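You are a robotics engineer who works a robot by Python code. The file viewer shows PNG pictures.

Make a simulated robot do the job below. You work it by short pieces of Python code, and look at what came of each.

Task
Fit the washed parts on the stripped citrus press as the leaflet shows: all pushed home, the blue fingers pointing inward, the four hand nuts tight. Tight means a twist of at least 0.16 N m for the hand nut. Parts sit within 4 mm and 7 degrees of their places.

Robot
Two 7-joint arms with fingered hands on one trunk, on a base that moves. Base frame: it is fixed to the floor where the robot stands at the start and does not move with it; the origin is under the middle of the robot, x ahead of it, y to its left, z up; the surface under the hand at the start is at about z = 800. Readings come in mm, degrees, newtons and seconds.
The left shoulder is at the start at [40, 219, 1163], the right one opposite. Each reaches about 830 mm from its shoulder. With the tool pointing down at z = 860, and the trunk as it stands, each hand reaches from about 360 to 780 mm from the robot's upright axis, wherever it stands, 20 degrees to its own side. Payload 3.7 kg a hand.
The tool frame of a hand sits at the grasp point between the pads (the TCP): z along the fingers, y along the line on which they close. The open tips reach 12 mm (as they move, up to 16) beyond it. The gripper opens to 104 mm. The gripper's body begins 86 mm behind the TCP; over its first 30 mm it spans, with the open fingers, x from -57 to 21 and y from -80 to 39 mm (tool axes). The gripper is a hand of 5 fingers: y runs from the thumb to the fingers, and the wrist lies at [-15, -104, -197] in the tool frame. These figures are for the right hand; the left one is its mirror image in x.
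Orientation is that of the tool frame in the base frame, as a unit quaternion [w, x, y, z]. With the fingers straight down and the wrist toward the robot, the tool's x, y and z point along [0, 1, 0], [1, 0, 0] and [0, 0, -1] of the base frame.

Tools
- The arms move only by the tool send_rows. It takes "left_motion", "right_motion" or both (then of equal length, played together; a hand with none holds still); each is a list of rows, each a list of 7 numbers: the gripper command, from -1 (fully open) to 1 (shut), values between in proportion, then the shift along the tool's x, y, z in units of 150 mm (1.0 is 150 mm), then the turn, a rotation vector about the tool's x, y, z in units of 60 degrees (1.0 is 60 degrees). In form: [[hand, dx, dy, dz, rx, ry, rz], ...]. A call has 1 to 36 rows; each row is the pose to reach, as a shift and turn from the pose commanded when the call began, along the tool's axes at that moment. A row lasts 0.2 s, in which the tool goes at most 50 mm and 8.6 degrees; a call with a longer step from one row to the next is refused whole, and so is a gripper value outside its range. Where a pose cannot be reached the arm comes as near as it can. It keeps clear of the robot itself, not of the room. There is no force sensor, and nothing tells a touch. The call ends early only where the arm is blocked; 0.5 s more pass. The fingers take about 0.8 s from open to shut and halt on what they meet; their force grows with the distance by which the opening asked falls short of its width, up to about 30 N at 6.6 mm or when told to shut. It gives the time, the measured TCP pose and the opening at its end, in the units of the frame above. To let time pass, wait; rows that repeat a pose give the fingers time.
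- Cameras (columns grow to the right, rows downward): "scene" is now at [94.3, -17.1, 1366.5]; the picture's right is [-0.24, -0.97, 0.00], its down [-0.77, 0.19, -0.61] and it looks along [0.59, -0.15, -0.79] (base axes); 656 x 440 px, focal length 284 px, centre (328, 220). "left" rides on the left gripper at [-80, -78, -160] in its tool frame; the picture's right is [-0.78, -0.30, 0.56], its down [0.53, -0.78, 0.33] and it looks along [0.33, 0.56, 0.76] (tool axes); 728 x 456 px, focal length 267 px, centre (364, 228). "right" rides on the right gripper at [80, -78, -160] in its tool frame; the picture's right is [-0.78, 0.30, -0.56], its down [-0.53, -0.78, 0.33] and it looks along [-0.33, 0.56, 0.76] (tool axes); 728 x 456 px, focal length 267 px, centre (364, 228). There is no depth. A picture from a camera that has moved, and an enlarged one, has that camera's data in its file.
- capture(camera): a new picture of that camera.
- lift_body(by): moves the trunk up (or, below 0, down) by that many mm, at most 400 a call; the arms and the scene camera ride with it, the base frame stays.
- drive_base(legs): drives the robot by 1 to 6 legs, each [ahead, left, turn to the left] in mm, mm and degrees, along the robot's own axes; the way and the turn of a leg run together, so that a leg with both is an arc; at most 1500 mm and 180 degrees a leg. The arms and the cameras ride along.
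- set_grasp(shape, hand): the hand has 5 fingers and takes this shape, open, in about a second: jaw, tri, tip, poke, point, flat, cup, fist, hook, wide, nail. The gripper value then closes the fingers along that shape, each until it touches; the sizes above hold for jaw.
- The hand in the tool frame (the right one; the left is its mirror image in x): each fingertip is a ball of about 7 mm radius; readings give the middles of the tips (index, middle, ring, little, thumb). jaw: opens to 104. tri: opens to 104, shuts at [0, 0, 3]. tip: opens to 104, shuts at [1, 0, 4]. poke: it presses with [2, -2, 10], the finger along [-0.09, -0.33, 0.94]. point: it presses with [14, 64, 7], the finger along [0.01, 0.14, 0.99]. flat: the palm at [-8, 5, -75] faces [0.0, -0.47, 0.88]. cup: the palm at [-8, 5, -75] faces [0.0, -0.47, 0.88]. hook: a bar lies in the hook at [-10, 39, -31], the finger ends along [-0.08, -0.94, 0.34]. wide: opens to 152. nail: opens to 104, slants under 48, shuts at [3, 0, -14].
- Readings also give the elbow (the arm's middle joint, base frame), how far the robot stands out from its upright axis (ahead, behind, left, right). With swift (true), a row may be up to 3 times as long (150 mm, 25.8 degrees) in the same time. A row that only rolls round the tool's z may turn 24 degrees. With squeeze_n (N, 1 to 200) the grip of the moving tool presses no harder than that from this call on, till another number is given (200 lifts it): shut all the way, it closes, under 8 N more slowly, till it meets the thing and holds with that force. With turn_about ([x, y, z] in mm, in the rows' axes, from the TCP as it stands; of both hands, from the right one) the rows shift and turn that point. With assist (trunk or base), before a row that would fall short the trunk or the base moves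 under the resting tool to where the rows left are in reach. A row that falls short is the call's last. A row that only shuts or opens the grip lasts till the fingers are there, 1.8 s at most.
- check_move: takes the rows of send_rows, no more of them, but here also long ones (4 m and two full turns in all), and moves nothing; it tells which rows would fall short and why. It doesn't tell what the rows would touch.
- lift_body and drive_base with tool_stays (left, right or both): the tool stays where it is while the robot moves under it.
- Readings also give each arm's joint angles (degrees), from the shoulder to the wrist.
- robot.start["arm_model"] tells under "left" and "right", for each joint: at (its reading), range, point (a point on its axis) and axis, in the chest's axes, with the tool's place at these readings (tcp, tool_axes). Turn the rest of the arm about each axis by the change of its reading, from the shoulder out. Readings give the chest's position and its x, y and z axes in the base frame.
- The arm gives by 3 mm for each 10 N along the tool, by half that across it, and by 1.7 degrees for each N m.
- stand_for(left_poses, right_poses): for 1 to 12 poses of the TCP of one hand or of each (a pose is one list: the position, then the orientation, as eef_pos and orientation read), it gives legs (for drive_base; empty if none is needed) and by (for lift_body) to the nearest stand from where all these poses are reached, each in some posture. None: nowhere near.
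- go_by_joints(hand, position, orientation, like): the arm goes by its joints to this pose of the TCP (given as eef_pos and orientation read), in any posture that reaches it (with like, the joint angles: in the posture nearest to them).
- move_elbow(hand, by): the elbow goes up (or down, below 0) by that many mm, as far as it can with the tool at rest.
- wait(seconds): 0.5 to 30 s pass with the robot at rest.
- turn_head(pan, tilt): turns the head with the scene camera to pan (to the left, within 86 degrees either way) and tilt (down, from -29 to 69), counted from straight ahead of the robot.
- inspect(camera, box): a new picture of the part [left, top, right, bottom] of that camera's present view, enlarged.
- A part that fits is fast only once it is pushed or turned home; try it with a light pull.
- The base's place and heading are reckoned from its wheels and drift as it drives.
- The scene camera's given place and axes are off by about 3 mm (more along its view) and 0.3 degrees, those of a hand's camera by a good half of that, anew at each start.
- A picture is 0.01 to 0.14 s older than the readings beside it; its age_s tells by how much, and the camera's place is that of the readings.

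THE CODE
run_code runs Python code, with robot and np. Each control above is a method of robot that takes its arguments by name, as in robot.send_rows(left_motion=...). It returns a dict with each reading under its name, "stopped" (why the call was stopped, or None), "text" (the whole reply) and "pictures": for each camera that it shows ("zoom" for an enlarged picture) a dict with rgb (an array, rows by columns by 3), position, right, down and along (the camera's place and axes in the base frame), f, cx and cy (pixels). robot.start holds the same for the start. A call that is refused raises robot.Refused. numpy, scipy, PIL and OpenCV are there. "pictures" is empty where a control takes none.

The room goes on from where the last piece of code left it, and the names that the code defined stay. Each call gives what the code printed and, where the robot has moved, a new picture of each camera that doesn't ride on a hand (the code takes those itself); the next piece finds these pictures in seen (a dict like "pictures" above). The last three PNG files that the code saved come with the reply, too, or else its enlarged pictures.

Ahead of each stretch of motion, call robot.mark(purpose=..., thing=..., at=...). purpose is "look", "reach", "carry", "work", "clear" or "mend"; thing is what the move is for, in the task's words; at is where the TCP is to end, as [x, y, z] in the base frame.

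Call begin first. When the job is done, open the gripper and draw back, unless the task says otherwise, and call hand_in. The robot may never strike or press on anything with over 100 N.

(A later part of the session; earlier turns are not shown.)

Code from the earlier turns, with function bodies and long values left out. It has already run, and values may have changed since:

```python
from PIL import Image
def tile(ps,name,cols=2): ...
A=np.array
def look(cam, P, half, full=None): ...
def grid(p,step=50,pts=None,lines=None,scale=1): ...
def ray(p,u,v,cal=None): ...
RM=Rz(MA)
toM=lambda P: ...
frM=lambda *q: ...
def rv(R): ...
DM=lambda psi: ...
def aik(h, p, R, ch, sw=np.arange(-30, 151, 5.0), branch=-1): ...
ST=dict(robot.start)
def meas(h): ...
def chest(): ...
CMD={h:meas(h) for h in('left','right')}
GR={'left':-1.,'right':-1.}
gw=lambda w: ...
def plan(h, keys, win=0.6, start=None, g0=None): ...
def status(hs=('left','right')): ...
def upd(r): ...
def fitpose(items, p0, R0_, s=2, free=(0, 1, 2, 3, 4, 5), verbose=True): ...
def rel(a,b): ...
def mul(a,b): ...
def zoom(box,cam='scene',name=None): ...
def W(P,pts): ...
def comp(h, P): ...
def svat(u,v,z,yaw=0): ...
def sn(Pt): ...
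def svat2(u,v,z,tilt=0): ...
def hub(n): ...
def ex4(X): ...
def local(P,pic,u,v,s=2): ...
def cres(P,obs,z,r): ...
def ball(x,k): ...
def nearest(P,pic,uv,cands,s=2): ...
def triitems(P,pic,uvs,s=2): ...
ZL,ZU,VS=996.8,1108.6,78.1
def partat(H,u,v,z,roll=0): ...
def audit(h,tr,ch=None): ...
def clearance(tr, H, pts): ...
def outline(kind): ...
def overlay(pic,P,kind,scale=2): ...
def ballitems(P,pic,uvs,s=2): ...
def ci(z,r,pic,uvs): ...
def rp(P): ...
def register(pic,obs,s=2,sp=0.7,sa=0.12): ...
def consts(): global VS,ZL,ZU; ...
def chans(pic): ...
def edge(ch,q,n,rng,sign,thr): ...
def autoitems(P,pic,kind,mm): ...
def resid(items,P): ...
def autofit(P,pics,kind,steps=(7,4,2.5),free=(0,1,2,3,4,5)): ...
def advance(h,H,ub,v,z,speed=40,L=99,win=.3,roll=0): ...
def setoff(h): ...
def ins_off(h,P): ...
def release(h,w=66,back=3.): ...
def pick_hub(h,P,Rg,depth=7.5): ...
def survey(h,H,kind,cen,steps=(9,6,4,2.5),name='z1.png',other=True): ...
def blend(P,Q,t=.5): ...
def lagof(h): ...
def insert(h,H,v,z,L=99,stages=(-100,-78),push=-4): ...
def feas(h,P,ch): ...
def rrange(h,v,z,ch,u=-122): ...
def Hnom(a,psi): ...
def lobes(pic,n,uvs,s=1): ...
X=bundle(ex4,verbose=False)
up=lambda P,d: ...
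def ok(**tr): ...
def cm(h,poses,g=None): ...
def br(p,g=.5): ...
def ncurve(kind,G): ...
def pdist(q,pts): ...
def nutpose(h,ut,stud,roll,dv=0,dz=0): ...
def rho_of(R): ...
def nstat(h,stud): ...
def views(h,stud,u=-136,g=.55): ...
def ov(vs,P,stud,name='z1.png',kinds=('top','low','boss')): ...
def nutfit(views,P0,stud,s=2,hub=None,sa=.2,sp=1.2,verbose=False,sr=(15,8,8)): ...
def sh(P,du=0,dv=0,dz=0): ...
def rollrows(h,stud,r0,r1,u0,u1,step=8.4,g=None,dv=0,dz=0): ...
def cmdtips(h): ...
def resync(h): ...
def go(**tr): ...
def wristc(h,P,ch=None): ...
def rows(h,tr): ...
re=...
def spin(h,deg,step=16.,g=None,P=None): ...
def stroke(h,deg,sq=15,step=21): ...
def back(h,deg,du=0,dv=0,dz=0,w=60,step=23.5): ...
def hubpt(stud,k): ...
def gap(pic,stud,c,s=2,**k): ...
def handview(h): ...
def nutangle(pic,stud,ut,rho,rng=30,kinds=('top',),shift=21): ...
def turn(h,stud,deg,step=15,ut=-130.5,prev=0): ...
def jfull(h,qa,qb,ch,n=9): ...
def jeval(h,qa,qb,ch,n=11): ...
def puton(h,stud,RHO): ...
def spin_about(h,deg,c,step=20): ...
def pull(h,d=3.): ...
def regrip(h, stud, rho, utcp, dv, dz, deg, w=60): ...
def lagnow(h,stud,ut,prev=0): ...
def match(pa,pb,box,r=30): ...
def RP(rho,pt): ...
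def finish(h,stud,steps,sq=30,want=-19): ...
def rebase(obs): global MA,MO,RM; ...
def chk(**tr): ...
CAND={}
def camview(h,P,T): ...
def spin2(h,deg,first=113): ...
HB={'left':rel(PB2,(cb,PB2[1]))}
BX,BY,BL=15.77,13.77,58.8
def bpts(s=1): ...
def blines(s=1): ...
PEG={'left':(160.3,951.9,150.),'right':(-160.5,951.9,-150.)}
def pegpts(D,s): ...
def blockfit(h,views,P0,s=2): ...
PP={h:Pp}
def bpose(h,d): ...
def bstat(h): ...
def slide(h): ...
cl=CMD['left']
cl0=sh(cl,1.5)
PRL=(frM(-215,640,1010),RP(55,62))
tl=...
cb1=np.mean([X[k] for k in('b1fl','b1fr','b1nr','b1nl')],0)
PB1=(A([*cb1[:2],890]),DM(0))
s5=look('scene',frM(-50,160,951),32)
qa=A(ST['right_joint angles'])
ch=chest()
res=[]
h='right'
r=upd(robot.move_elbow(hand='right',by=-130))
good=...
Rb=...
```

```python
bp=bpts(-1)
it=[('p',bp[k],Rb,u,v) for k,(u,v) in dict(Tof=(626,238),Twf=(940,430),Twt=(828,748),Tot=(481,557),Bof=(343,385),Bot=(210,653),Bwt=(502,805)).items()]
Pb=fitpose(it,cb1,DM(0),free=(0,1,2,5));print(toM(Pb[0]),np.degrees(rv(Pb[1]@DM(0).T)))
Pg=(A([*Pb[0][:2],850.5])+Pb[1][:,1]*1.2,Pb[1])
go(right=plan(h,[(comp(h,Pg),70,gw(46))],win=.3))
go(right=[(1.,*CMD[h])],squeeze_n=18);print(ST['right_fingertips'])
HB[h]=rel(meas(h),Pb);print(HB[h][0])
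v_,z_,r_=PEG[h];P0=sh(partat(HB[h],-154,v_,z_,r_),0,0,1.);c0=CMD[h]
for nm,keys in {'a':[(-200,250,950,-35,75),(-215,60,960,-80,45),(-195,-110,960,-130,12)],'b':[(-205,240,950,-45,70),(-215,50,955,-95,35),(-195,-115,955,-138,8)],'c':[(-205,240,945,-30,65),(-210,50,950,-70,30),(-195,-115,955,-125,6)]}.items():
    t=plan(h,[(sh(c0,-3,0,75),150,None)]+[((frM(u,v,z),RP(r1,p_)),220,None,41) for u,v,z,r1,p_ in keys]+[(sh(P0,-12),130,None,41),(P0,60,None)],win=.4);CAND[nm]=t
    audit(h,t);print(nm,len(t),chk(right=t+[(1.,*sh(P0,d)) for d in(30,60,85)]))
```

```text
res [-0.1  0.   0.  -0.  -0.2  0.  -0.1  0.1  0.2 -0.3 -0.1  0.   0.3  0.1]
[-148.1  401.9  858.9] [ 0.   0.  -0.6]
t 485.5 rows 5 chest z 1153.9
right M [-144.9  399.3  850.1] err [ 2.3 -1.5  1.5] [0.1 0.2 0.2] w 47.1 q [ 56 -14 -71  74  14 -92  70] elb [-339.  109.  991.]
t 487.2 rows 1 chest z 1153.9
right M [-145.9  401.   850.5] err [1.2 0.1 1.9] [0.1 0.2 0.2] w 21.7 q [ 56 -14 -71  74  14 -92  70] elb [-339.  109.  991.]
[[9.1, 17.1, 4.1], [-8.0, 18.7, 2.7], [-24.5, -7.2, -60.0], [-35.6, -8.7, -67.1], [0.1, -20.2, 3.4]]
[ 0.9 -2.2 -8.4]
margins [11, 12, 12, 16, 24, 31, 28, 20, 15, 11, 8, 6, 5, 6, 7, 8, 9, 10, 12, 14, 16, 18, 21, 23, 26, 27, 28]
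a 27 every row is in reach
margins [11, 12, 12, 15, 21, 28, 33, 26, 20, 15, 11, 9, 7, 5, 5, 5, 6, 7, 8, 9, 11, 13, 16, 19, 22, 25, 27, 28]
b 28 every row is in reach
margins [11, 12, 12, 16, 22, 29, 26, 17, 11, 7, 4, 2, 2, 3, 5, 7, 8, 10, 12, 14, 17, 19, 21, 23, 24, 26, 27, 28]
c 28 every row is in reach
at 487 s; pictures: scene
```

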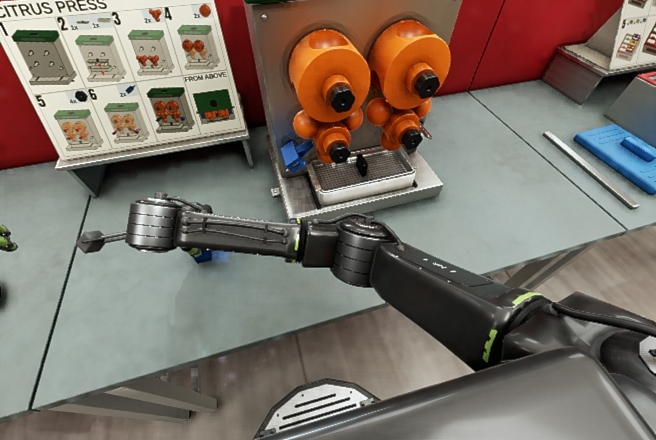

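```python
pts=A(list(bpts(-1).values())+[[-51,0,18],[-51,0,39]])
boxes=[([-131,-102,975],[0,102,1135]),([-138,-200,799],[0,200,849]),([-115,-120,849],[0,120,918]),([-78,110,925],[0,185,990])]
def clr(P): 
    q=toM(W(P,pts));return min(np.linalg.norm(np.maximum(np.maximum(A(lo)-q,q-A(hi)),0),axis=1).min() for lo,hi in boxes)
cs=[round(clr(mul(x[1:],HB[h]))) for x in CAND['a']];print(cs)
if min(cs[:-4])>14:
    robot.mark(purpose='carry',thing='blue finger',at=list(P0[0]))
    go(right=CAND['a'])
    C=frM(-100,v_,z_)
    a=look('right',C,95);b=look('left',C,30);s=look('scene',C,40)
    grid(br(a,.7),scale=2).save('z1.png');grid(br(b,.7),scale=2).save('z2.png');grid(br(s,.7),scale=2).save('z3.png')
```

```text
[151, 151, 152, 142, 119, 97, 84, 80, 71, 66, 53, 36, 29, 27, 27, 25, 24, 23, 23, 22, 16, 13, 17, 7, 11, 14, 14]
at 487 s; pictures: none, as the robot has not moved
```

```python
def clr(P):
    q=toM(W(P,pts));d=[np.linalg.norm(np.maximum(np.maximum(A(lo)-q,q-A(hi)),0),axis=1).min() for lo,hi in boxes[1:]]
    for vv in(-VS,VS):
        for zz in(ZL,ZU): d.append(np.hypot(np.maximum(-131-q[:,0],0),np.maximum(np.hypot(q[:,1]-vv,q[:,2]-zz)-24,0)).min())
    return min(d)
cs=[round(clr(mul(x[1:],HB[h]))) for x in CAND['a']];print(cs)
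if min(cs)>=13:
    robot.mark(purpose='carry',thing='blue finger',at=list(P0[0]))
    go(right=CAND['a'])
    C=frM(-100,v_,z_)
    a=look('right',C,95);b=look('left',C,30);s=look('scene',C,40)
    grid(br(a,.7),scale=2).save('z1.png');grid(br(b,.7),scale=2).save('z2.png');grid(br(s,.7),scale=2).save('z3.png')
```

```text
[151, 151, 152, 142, 119, 97, 84, 80, 71, 66, 55, 43, 30, 28, 31, 39, 50, 49, 34, 22, 17, 21, 17, 8, 15, 19, 19]
at 487 s; pictures: none, as the robot has not moved
```

```python
keys=[(-200,250,950,-35,75),(-216,60,960,-80,45),(-203,-120,957,-132,12)]
t=plan(h,[(sh(c0,-3,0,75),150,None)]+[((frM(u,v,z),RP(r1,p_)),220,None,41) for u,v,z,r1,p_ in keys]+[(sh(P0,-24,-3,-1),130,None,41),(P0,70,None)],win=.4)
cs=[round(clr(mul(x[1:],HB[h]))) for x in t];print(cs)
if min(cs)>=15:
    robot.mark(purpose='carry',thing='blue finger',at=list(P0[0]))
    go(right=t)
    C=frM(-100,v_,z_)
    a=look('right',C,95);b=look('left',C,30);s=look('scene',C,40)
    grid(br(a,.7),scale=2).save('z1.png');grid(br(b,.7),scale=2).save('z2.png');grid(br(s,.7),scale=2).save('z3.png')
```

```text
[151, 151, 152, 142, 119, 97, 84, 81, 72, 68, 56, 45, 32, 29, 32, 40, 53, 52, 39, 29, 26, 29, 29, 21, 20, 21, 20, 19]
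t 493.9 rows 28 chest z 1151.2
right M [-145.2 -157.9  951.9] err [0.4 0.7 0.4] [ 0.   0.2 -0.3] w 21.1 q [  79   91 -100  117   65  -14 -126] elb [-603. -294. 1146.]
at 494 s; pictures: scene, z1.png, z2.png, z3.png
```

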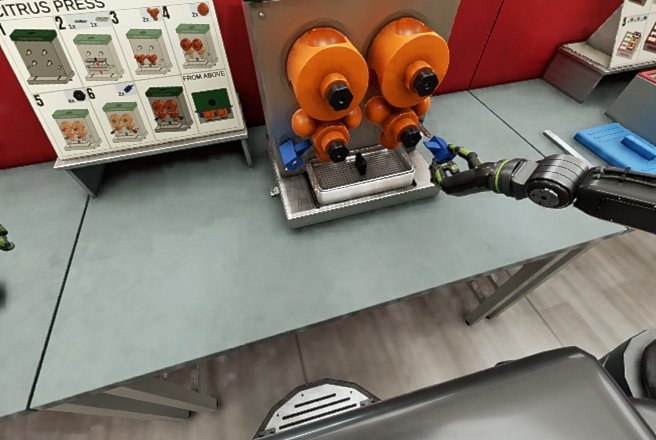

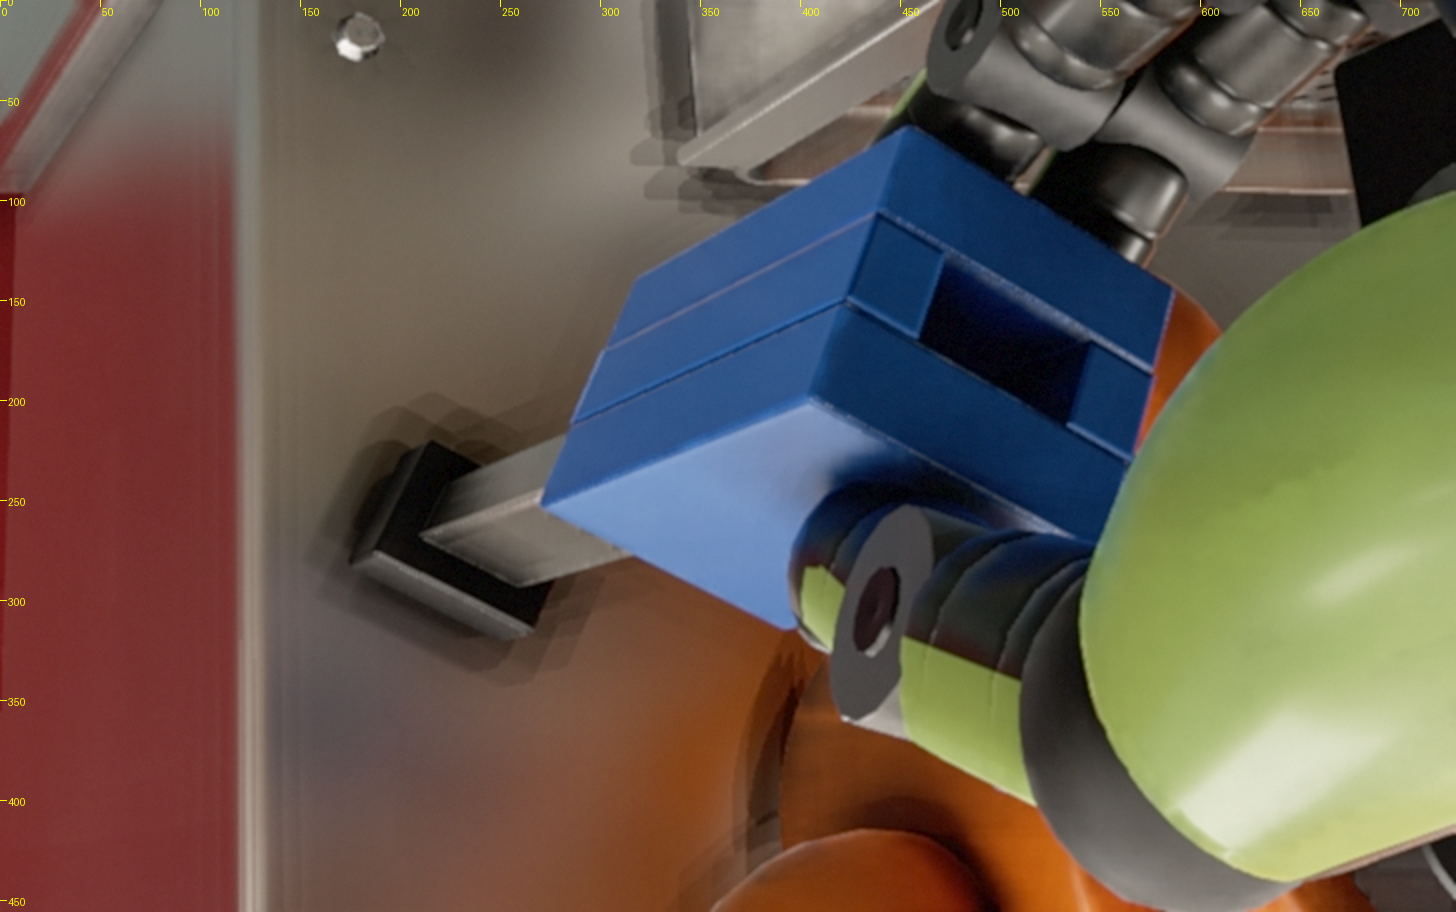

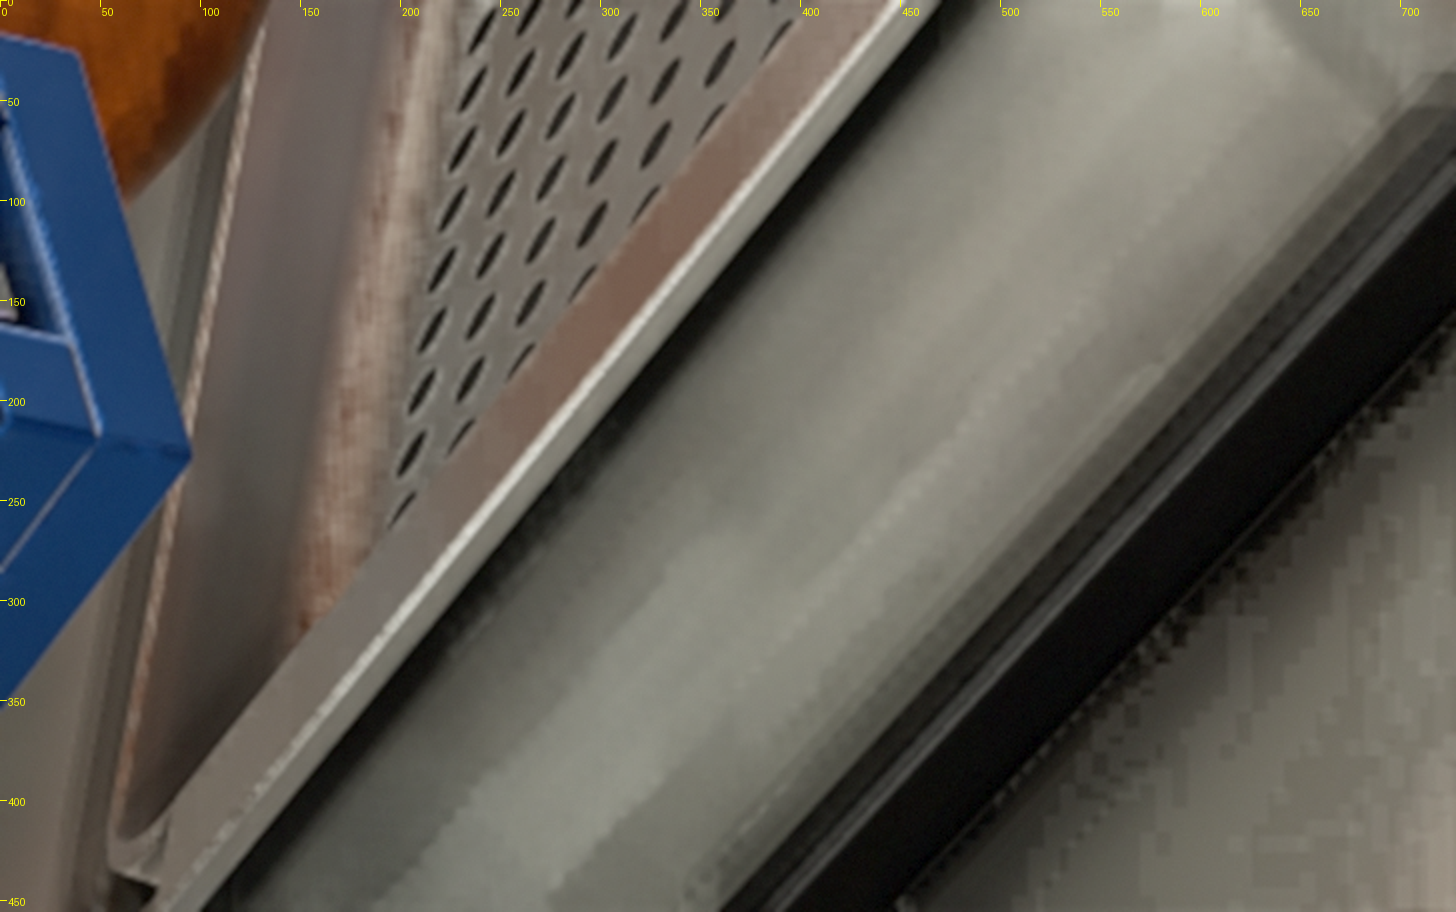

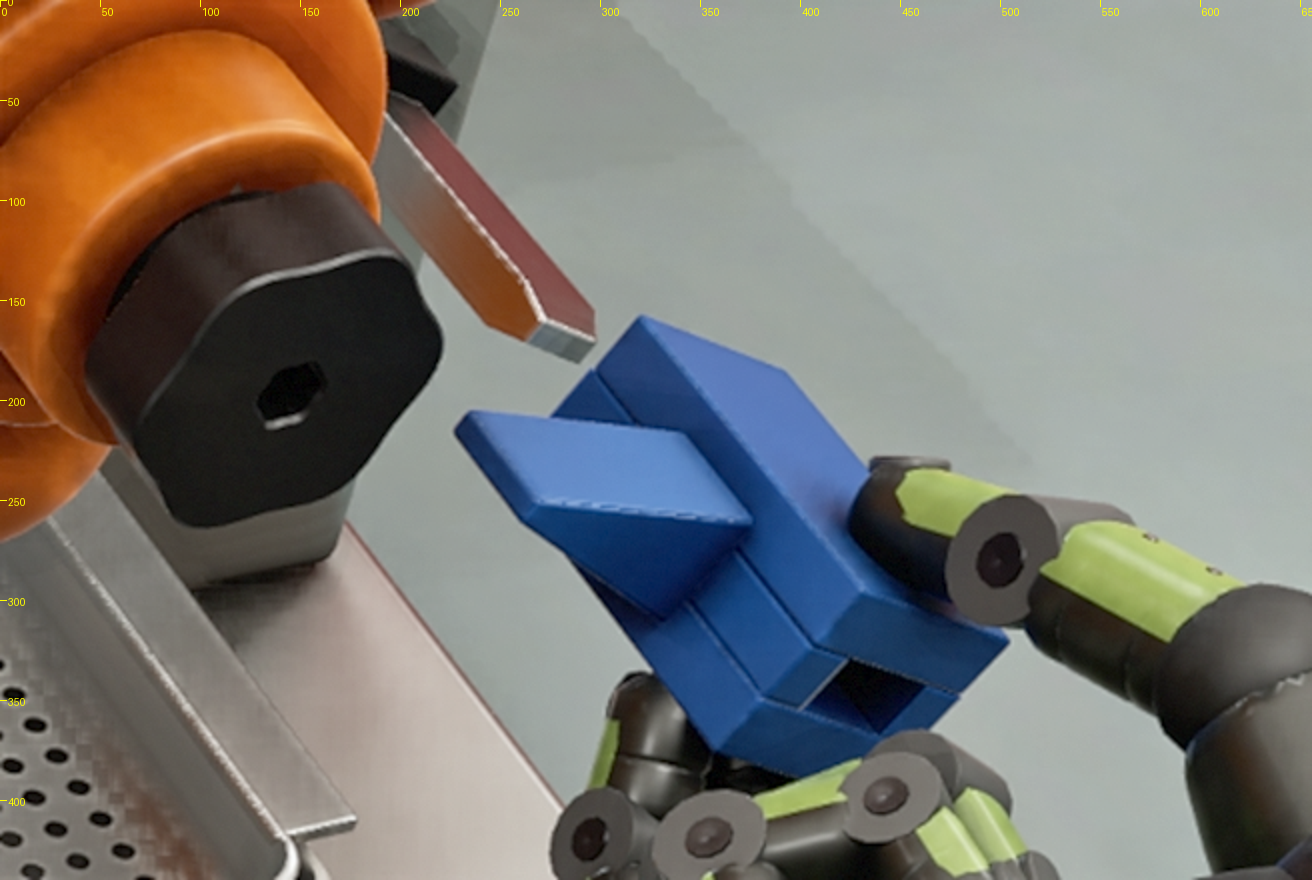

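```python
PGD=A([7.93,3.89,52.2,58.5,5.63,1.7])
VA={'Tof':(909,124),'Twf':(1176,288),'Tot':(811,396),'Bof':(636,277),'Bot':(541,504),'Bwt':(790,631),'Rot':(421,538),'Rwt':(523,587),'Rot-Sot':[(535,492)],'Rwt-Swt':[(630,555)],'Rof-Sof':[(560,435),(480,467)]}
VS_={'Bwt':(642,314),'Bot':(785,370),'Twt':(862,593),'Tot':(1011,638),'Twf':(716,751),'Pwt':(541,318),'Pot':(596,339),'Pof':(581,362),'Pwf':(526,341),'Sot':(594,310),'Swf':(488,323),'Rwt-Swt':[(440,178),(500,250)],'Rwf-Swf':[(420,240)],'Rot-Sot':[(500,197)]}
Pb,Pp=blockfit(h,[(a,VA),(s,VS_)],mul(meas(h),HB[h]))
Hb=rel(meas(h),Pb);print(Hb[0],np.degrees(rv(Hb[1])))
```

```text
worst [(0.34, 'scene', 'Pwt'), (0.38, 'scene', 'Twf'), (0.4, 'scene', 'Tot'), (0.48, 'scene', 'Twt')]
peg [-0.27, 0.17, -0.31, -0.07] [8.02, 3.83, 52.74, 58.5, 6.0, 1.81] pv [[-0.86, 0.83, 0.24, -0.01, -0.06, -0.05], [0.06, -0.05, -0.39, -0.05, 0.06, 0.08]]
top-root [-137.53, -1.33, -1.22] bottom-root [-78.75, -1.92, 0.02] rot [-1.53, -1.21, -0.59]
[  4.1  -0.6 -10.6] [ 1.2 -0.5 -1.3]
at 494 s; pictures: none, as the robot has not moved
```

```python
HB[h]=Hb;setoff(h);PP[h]=Pp
C=frM(-50,v_,z_)
if slide(h):
    robot.mark(purpose='work',thing='blue finger',at=list(bpose(h,0)[0]))
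    go(right=plan(h,[(bpose(h,7),18,None)],win=.2),squeeze_n=30,quiet=True);bstat(h)
a3=look('right',C,80);s3=look('scene',C,32);tile([br(x,.7) for x in(a3,s3)],'z1.png');status([h])
```

```text
t 496.0 bottom-root [-48.07, 0.13, 0.86] rot [0.2, -0.1, 0.3] lag [0.09, 0.09, -0.8] w 20.9 [[9.1, 17.1, 4.1], [-7.4, 18.0, 4.3], [0.1, -20.2, 3.4]]
t 497.4 bottom-root [-5.87, 0.18, -0.34] rot [0.2, -0.1, 0.3] lag [-2.11, 0.03, 0.4] w 20.9 [[9.1, 17.1, 4.1], [-7.4, 18.0, 4.3], [0.1, -20.2, 3.4]]
t 498.9 bottom-root [0.73, -0.97, 0.07] rot [0.1, 0.0, 0.5] lag [6.3, 1.37, -0.1] w 18.9 [[7.8, 16.3, 3.9], [-8.5, 16.5, 3.9], [-0.7, -18.8, 3.1]]
right M [ -65.8 -157.9  953.1] err [-5.9 -0.6  0.5] [0.1 0.3 0.1] w 18.9 q [  83   77 -101  100   88  -15 -145] elb [-527. -285. 1138.]
at 499 s; pictures: scene, z1.png
```

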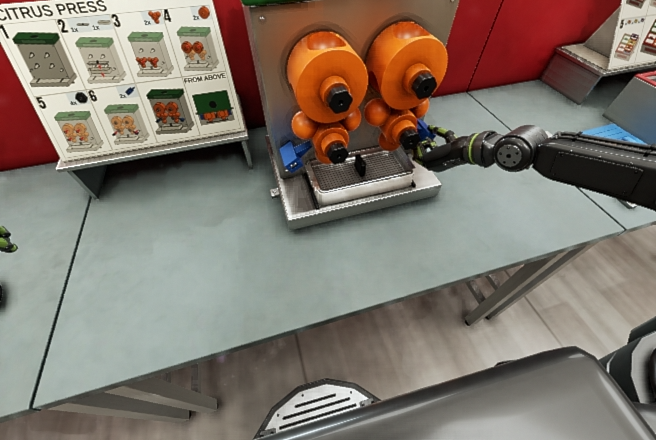

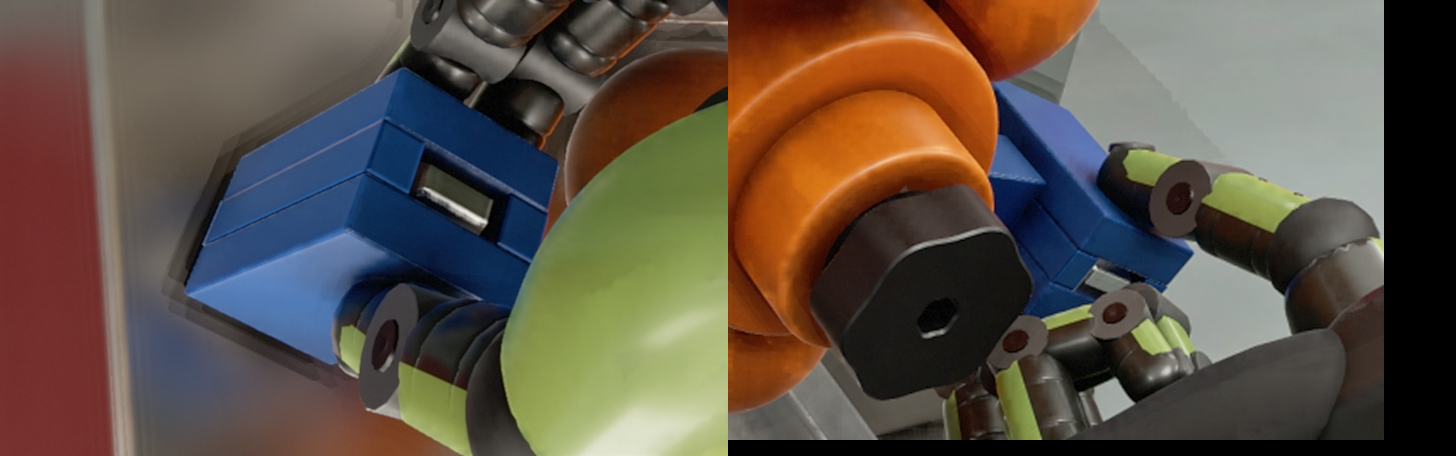

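```python
go(right=plan(h,[(bpose(h,-2.6),22,None)],win=.1),quiet=True);bstat(h)
a4=look('right',C,80);held=lagof(h)[0]<-1.0;print(held)
if held:
    cr=sh(CMD[h],1.5);PE=(frM(-235,-235,985),RP(-135,12))
    t=[(gw(44),*cr)]*2+plan(h,[(sh(cr,-55),130,None),(PE,170,gw(80),38)],win=.4,start=cr,g0=gw(44))
    robot.mark(purpose='clear',thing='blue finger',at=list(PE[0]))
    go(right=t)
Z=zoom([262,20,452,235]);grid(br(Z,.85),step=0,scale=2).save('z2.png');tile([br(a3,.7),br(a4,.7)],'z1.png')
```

```text
t 500.0 bottom-root [-1.87, -0.97, 0.76] rot [0.1, -0.2, 0.2] lag [-0.71, 1.17, -0.6] w 18.4 [[7.8, 16.3, 3.9], [-8.5, 16.5, 3.9], [0.4, -20.4, 3.4]]
False
at 500 s; pictures: scene, z2.png, z1.png
```

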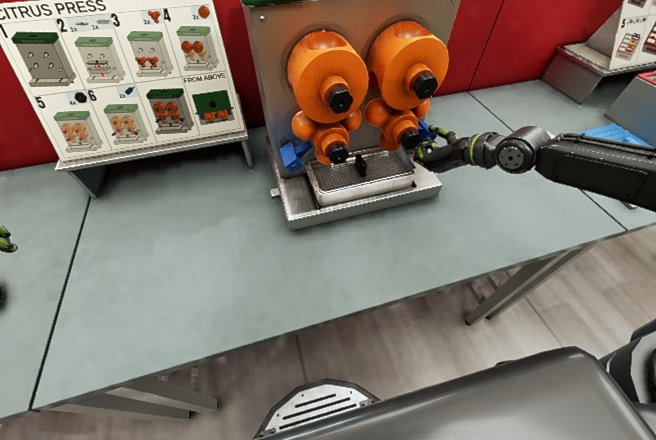

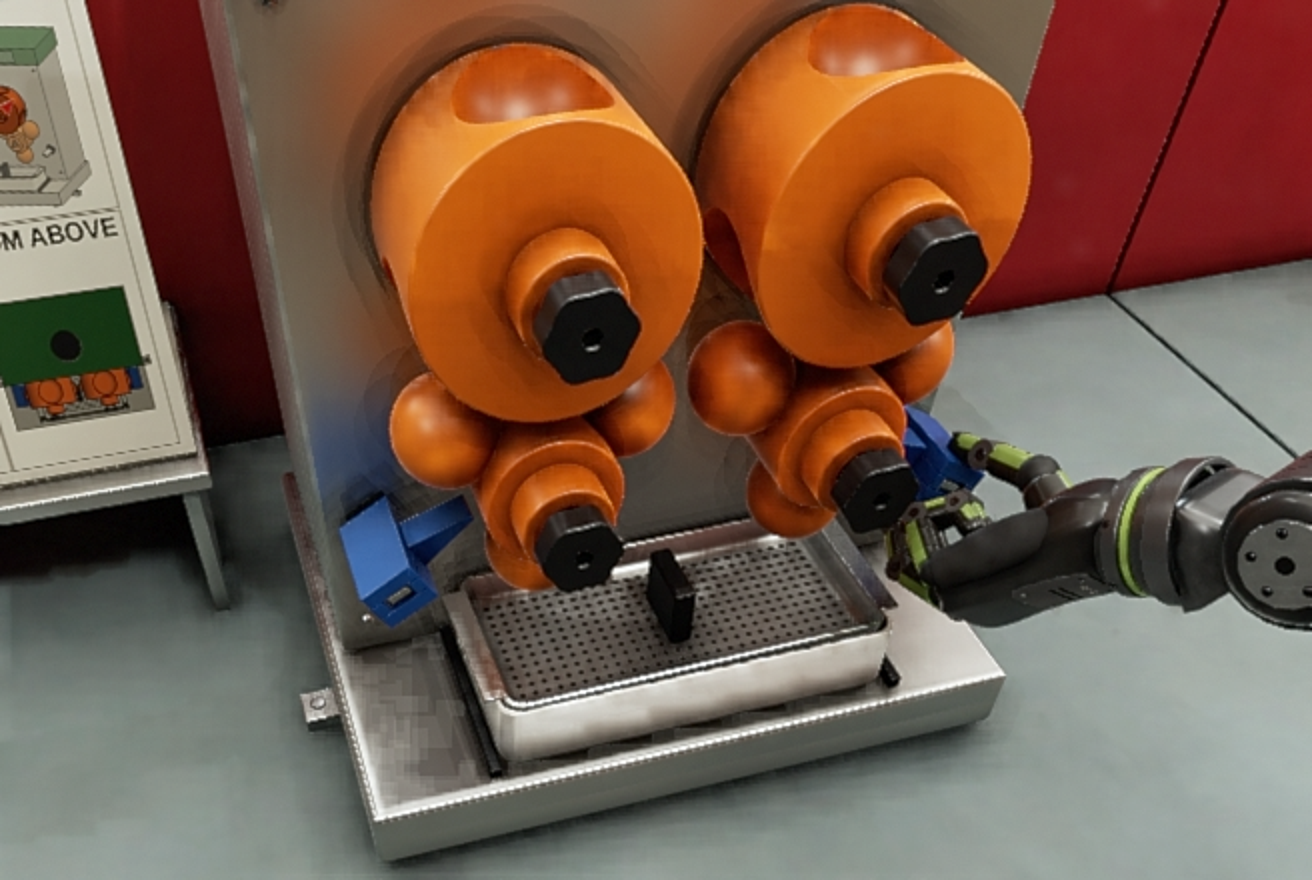

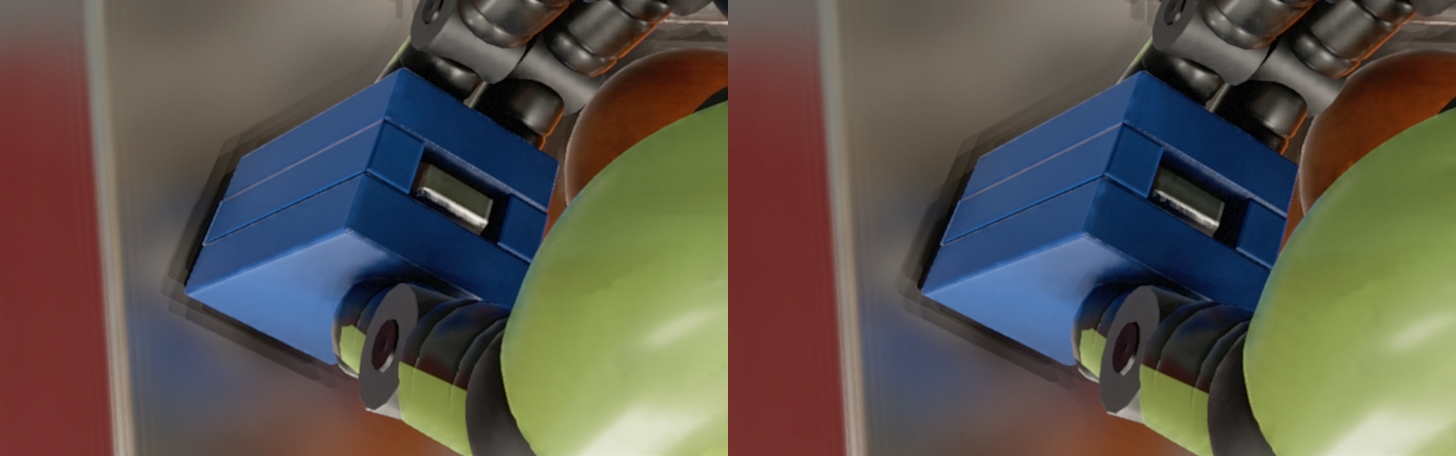

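```python
grid(br(a3,.6),scale=2).save('z1.png');grid(br(a4,.6),scale=2).save('z2.png')
```

```text
at 500 s; pictures: z1.png, z2.png
```

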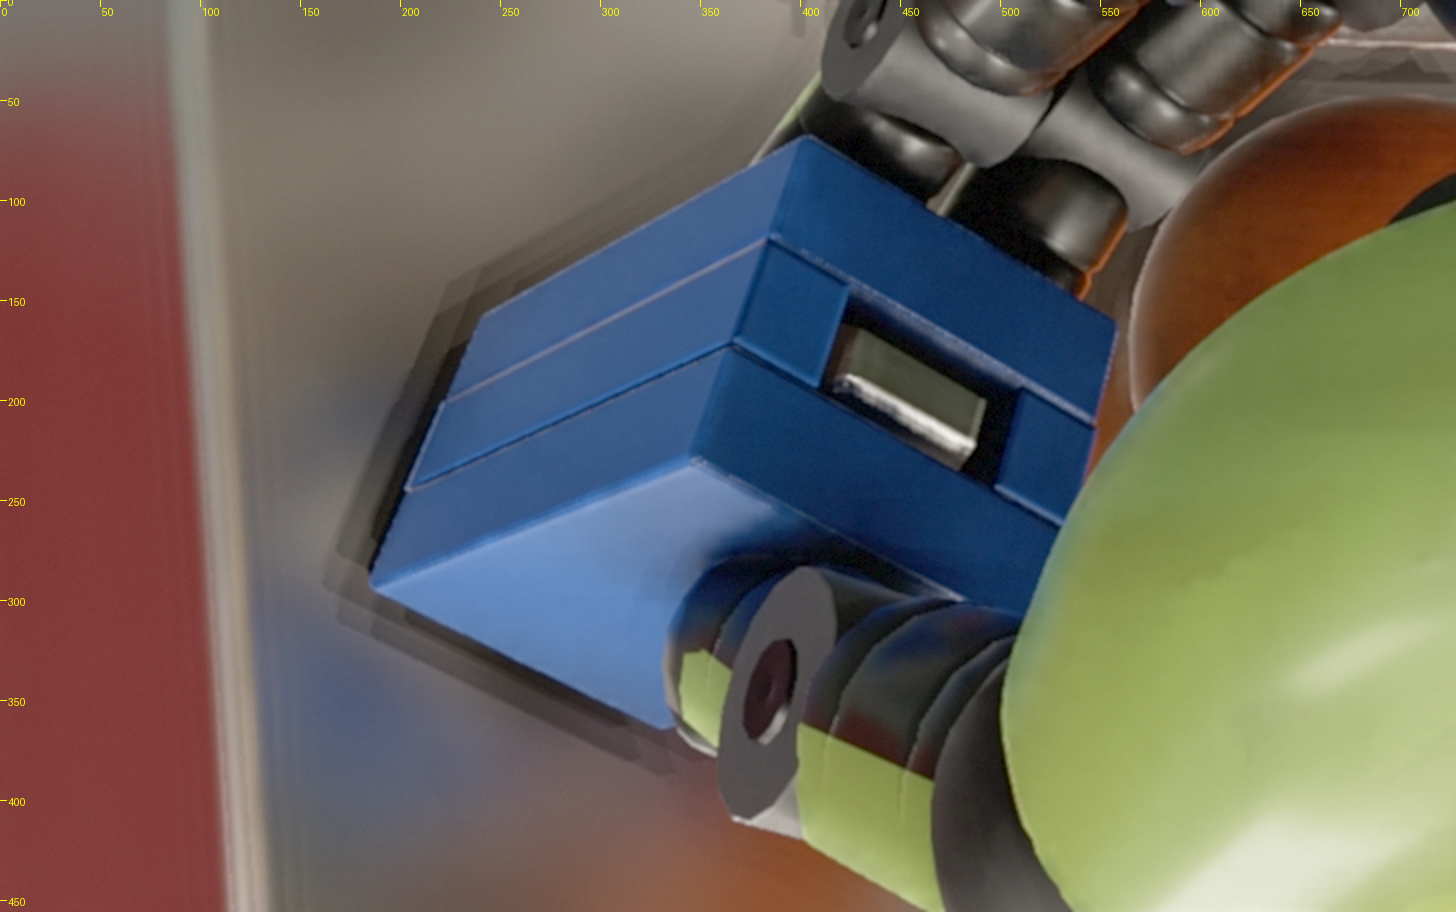

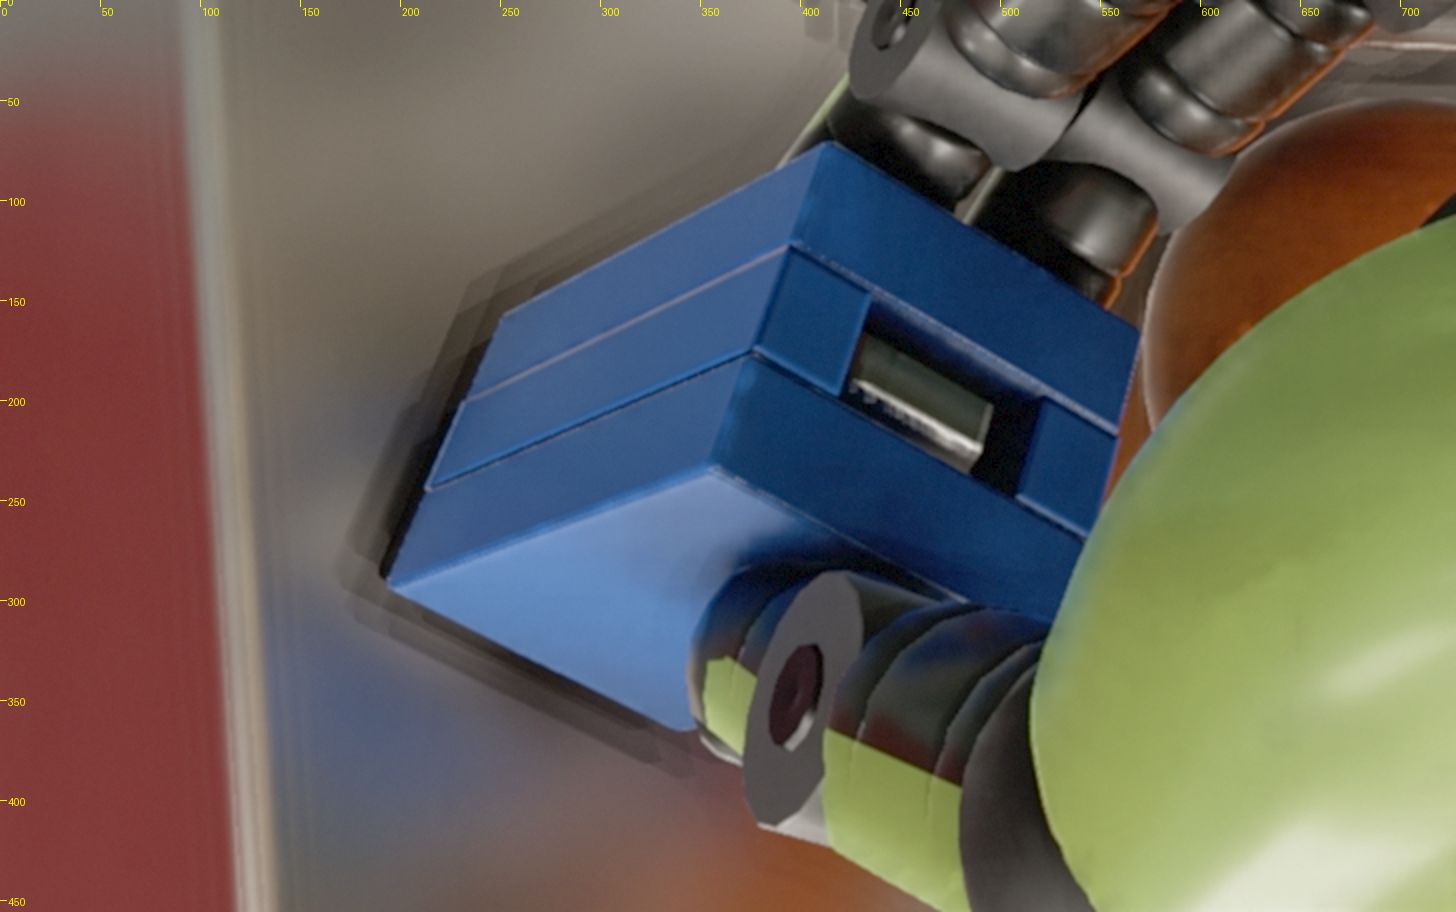

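```python
robot.mark(purpose='work',thing='blue finger',at=list(bpose(h,0)[0]))
t=plan(h,[(bpose(h,12),22,None)],win=.2);go(right=t+t[-1:],quiet=True);bstat(h)
a5=look('right',C,80)
go(right=plan(h,[(bpose(h,-2.6),22,None)],win=.2),quiet=True);bstat(h)
a6=look('right',C,80)
tile([Image.fromarray(br(x,.6)['rgb']).crop((330,110,590,290)).resize((728,504),Image.BICUBIC) for x in(a3,a4,a5,a6)],'z1.png')
```

```text
t 501.2 bottom-root [0.86, 0.7, -1.38] rot [0.1, 0.1, 0.2] lag [11.16, -0.49, 1.3] w 18.4 [[7.8, 16.3, 3.9], [-8.5, 16.5, 3.9], [-1.1, -18.9, 3.0]]
t 502.7 bottom-root [-2.01, -0.07, 0.09] rot [0.1, -0.1, 0.4] lag [-0.56, 0.39, 0.0] w 18.4 [[8.0, 16.4, 4.5], [-8.5, 16.5, 3.9], [0.1, -19.8, 2.4]]
at 503 s; pictures: scene, z1.png
```

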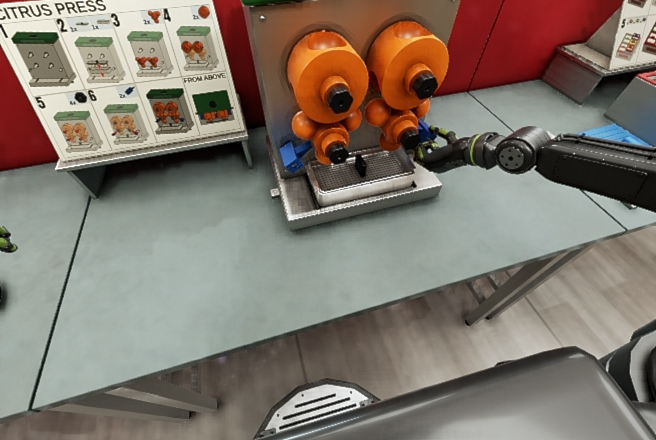

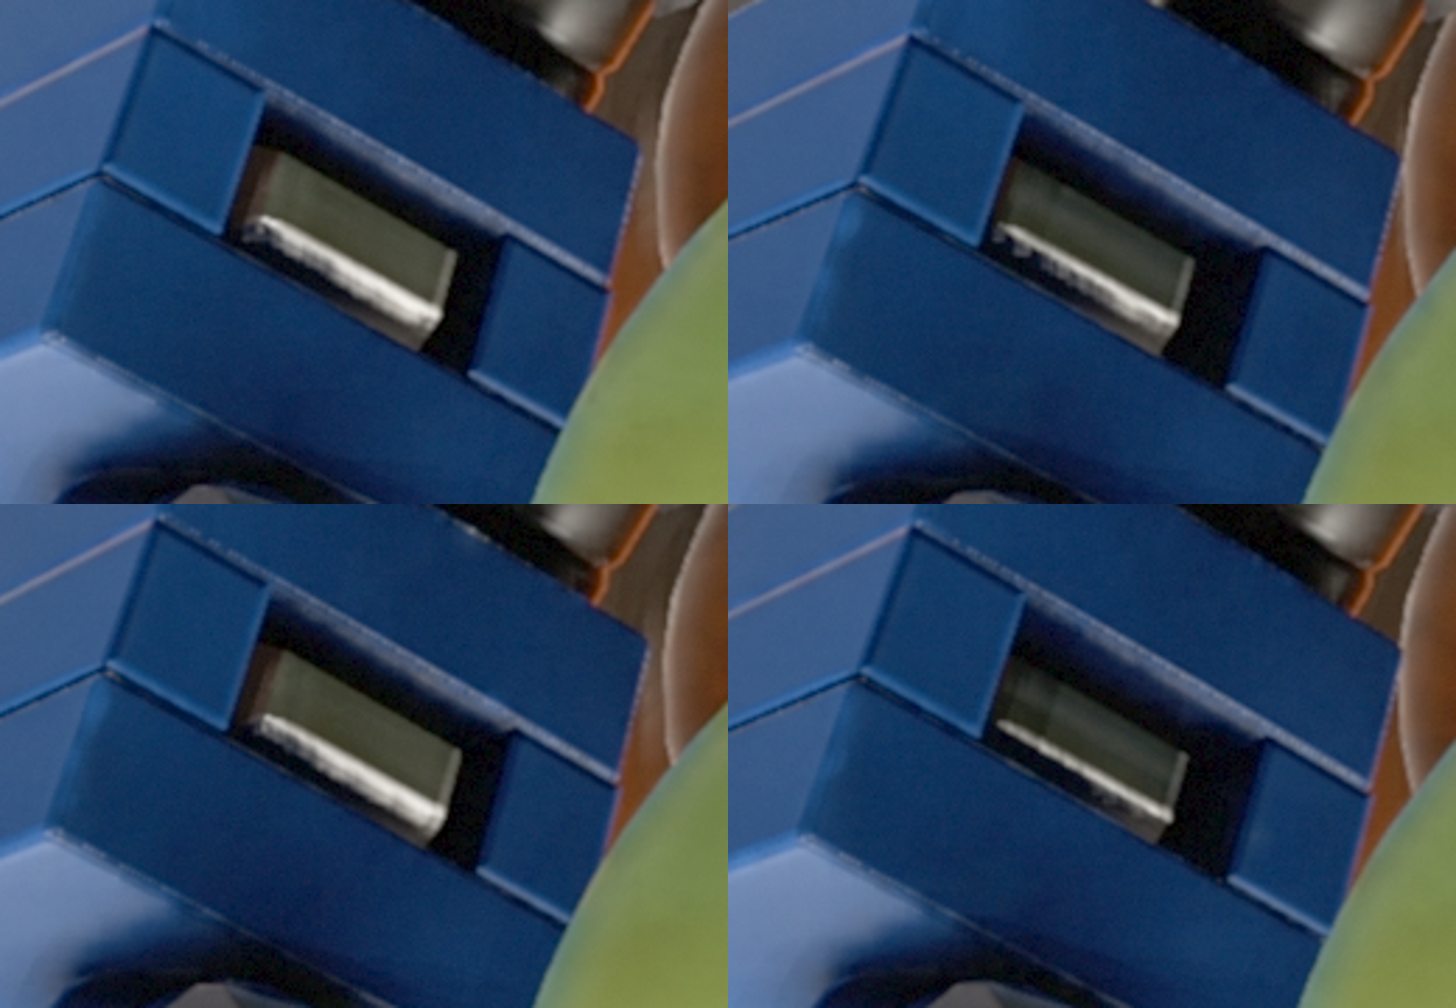

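```python
def inpart(pic,P,uv,x):
    o,d=ray(pic,uv[0]/2,uv[1]/2);o=(o-P[0])@P[1];d=d@P[1];return np.round(o+d*(x-o[0])/d[0],1).tolist()
print('right root',[inpart(s,Pb,uv,-BX) for uv in((685,432),(752,523),(660,621))])
for x in(-49,-51,-53): print(' tip',[inpart(s,Pb,uv,x) for uv in((469,410),(454,431),(536,503),(524,521))])
bp=bpts(1);PLb=(PP['left'][0]-RM[:,0]*BL,PP['left'][1])
PLb=fitpose([('p',bp[k],s5,u,v) for k,(u,v) in dict(Bwt=(628,94),Bot=(399,261),Twt=(747,443),Tot=(503,612),Twf=(896,592),Tof=(660,754)).items()],*PLb,free=(0,1,2,5))
print('left root',[inpart(s5,PLb,uv,BX) for uv in((705,233),(745,345),(832,438))])
for x in(49,51,53): print(' tip',[inpart(s5,PLb,uv,x) for uv in((1013,82),(1058,190),(1073,205))])
print('left block bottom - root',(PLb[0]+PLb[1][:,2]*BL-PP['left'][0])@RM,np.degrees(rv(PLb[1]@PP['left'][1].T))@RM)
l1=zoom([150,82,202,138]);l2=zoom([100,80,152,146]);l3=zoom([192,86,240,128]);l4=zoom([116,80,140,98])
tile([l1,l2,l3,l4],'z1.png')
```

```text
right root [[-15.8, -8.7, 39.5], [-15.8, -8.1, 20.7], [-15.8, 9.0, 21.2]]
 tip [[-49.0, -0.3, 42.4], [-49.0, 2.9, 42.1], [-49.0, 0.0, 23.3], [-49.0, 2.6, 22.8]]
 tip [[-51.0, -1.1, 40.7], [-51.0, 2.1, 40.3], [-51.0, -0.7, 21.6], [-51.0, 1.9, 21.2]]
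 tip [[-53.0, -1.9, 38.9], [-53.0, 1.3, 38.6], [-53.0, -1.5, 19.9], [-53.0, 1.1, 19.5]]
res [-0.1  0.2 -0.1  0.1  0.1 -0.4  0.  -0.1  0.1 -0.  -0.1  0.2]
left root [[15.8, -5.2, 43.1], [15.8, -5.1, 23.8], [15.8, 10.9, 23.1]]
 tip [[49.0, 12.6, 57.0], [49.0, 12.6, 37.4], [49.0, 16.0, 38.3]]
 tip [[51.0, 4.9, 46.9], [51.0, 4.9, 27.7], [51.0, 8.3, 28.5]]
 tip [[53.0, -2.7, 36.8], [53.0, -2.7, 18.0], [53.0, 0.6, 18.8]]
left block bottom - root [ 0.1  0.7 -1.5] [-0.2 -0.  -0. ]
at 503 s; pictures: z1.png
```

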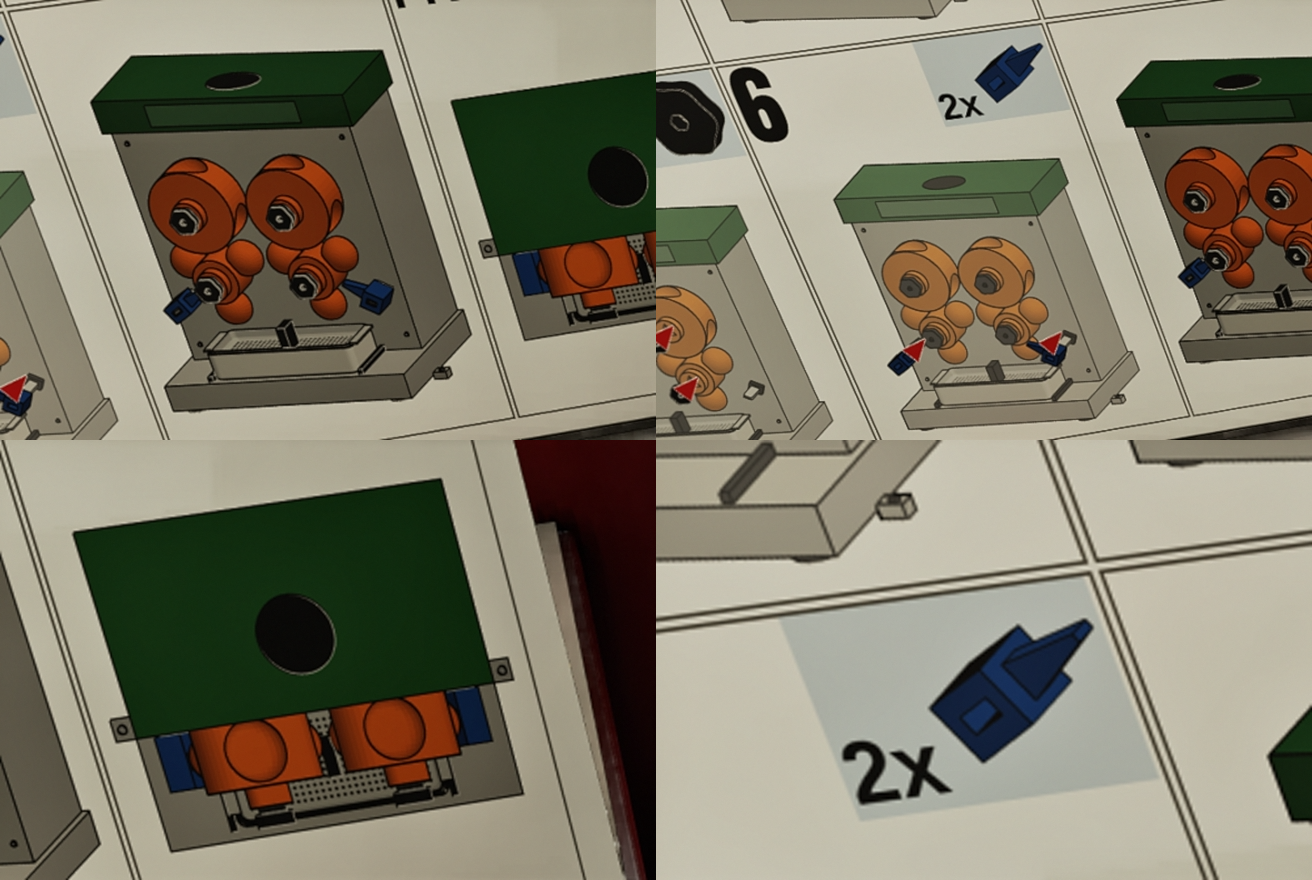

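```python
h='right'
bstat(h)
print(CMD[h], GR[h])
print(toM(CMD[h][0]), toM(bpose(h,0)[0]), toM(bpose(h,4)[0]))
```

```text
t 502.7 bottom-root [-2.01, -0.07, 0.09] rot [0.1, -0.1, 0.4] lag [-0.56, 0.39, 0.0] w 18.4 [[8.0, 16.4, 4.5], [-8.5, 16.5, 3.9], [0.1, -19.8, 2.4]]
(array([ 450.1, -481.9,  952.6]), array([[-0.2,  0.1,  1. ],
       [-0.8,  0.5, -0.2],
       [-0.5, -0.9, -0. ]])) 0.9999999999999998
[ -69.5 -157.2  952.6] [ -66.9 -157.2  952.6] [ -62.9 -157.2  952.6]
at 503 s; pictures: none, as the robot has not moved
```

```python
h='right'
robot.mark(purpose='work',thing='blue finger',at=[float(x) for x in bpose(h,0)[0]])
r=go(right=plan(h,[(bpose(h,4),20,None)],win=.2))
bstat(h)
print(r['stopped'])
look('scene',frM(-50,-160.5,951.9),32)
```

```text
t 503.6 rows 3 chest z 1155.7
right M [ -65.9 -157.7  952.6] err [-3.  -0.5  0. ] [0.2 0.1 0. ] w 18.5 q [  82   78 -100  101   87  -15 -144] elb [-531. -286. 1140.]
t 503.6 bottom-root [0.59, -0.88, -0.31] rot [0.1, -0.1, 0.4] lag [3.43, 1.19, 0.4] w 18.5 [[7.8, 16.9, 4.8], [-8.5, 16.5, 3.9], [0.1, -19.8, 2.4]]
None
at 504 s; pictures: scene, 1346_zoom.png
```

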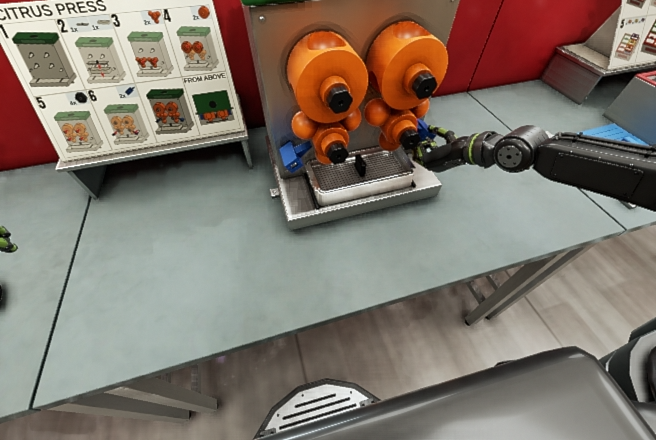

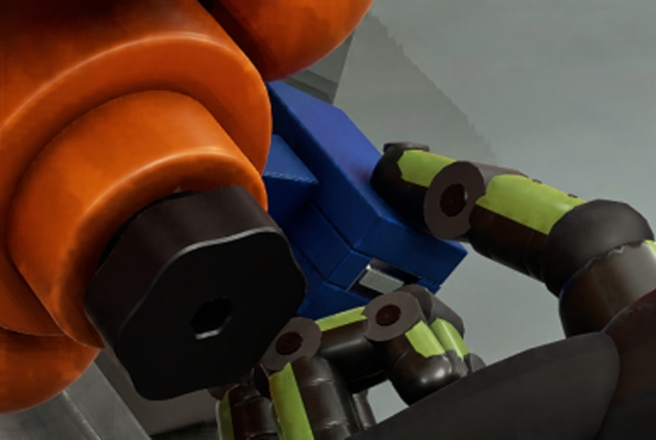

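```python
h='right'
cr=sh(CMD[h],-1.5)
PE=(frM(-235,-235,985),RP(-135,12))
robot.mark(purpose='clear',thing='blue finger',at=[float(x) for x in PE[0]])
t=[(gw(44),*cr)]*2+plan(h,[(sh(cr,-58),130,None),(PE,170,gw(80),38)],win=.4,start=cr,g0=gw(44))
print(len(t))
r=go(right=t)
print(r['stopped'])
look('scene',frM(-50,-160.5,951.9),32)
zoom([262,20,452,235])
```

```text
11
t 506.7 rows 11 chest z 1153.6
right M [-234.6 -234.9  986.4] err [0.4 0.1 1.4] [-0.1 -0.4  0.3] w 80.1 q [ 100  110 -106  111  125  -42 -174] elb [-702. -275. 1134.]
None
at 507 s; pictures: scene, 1351_zoom.png, 1352_zoom.png
```

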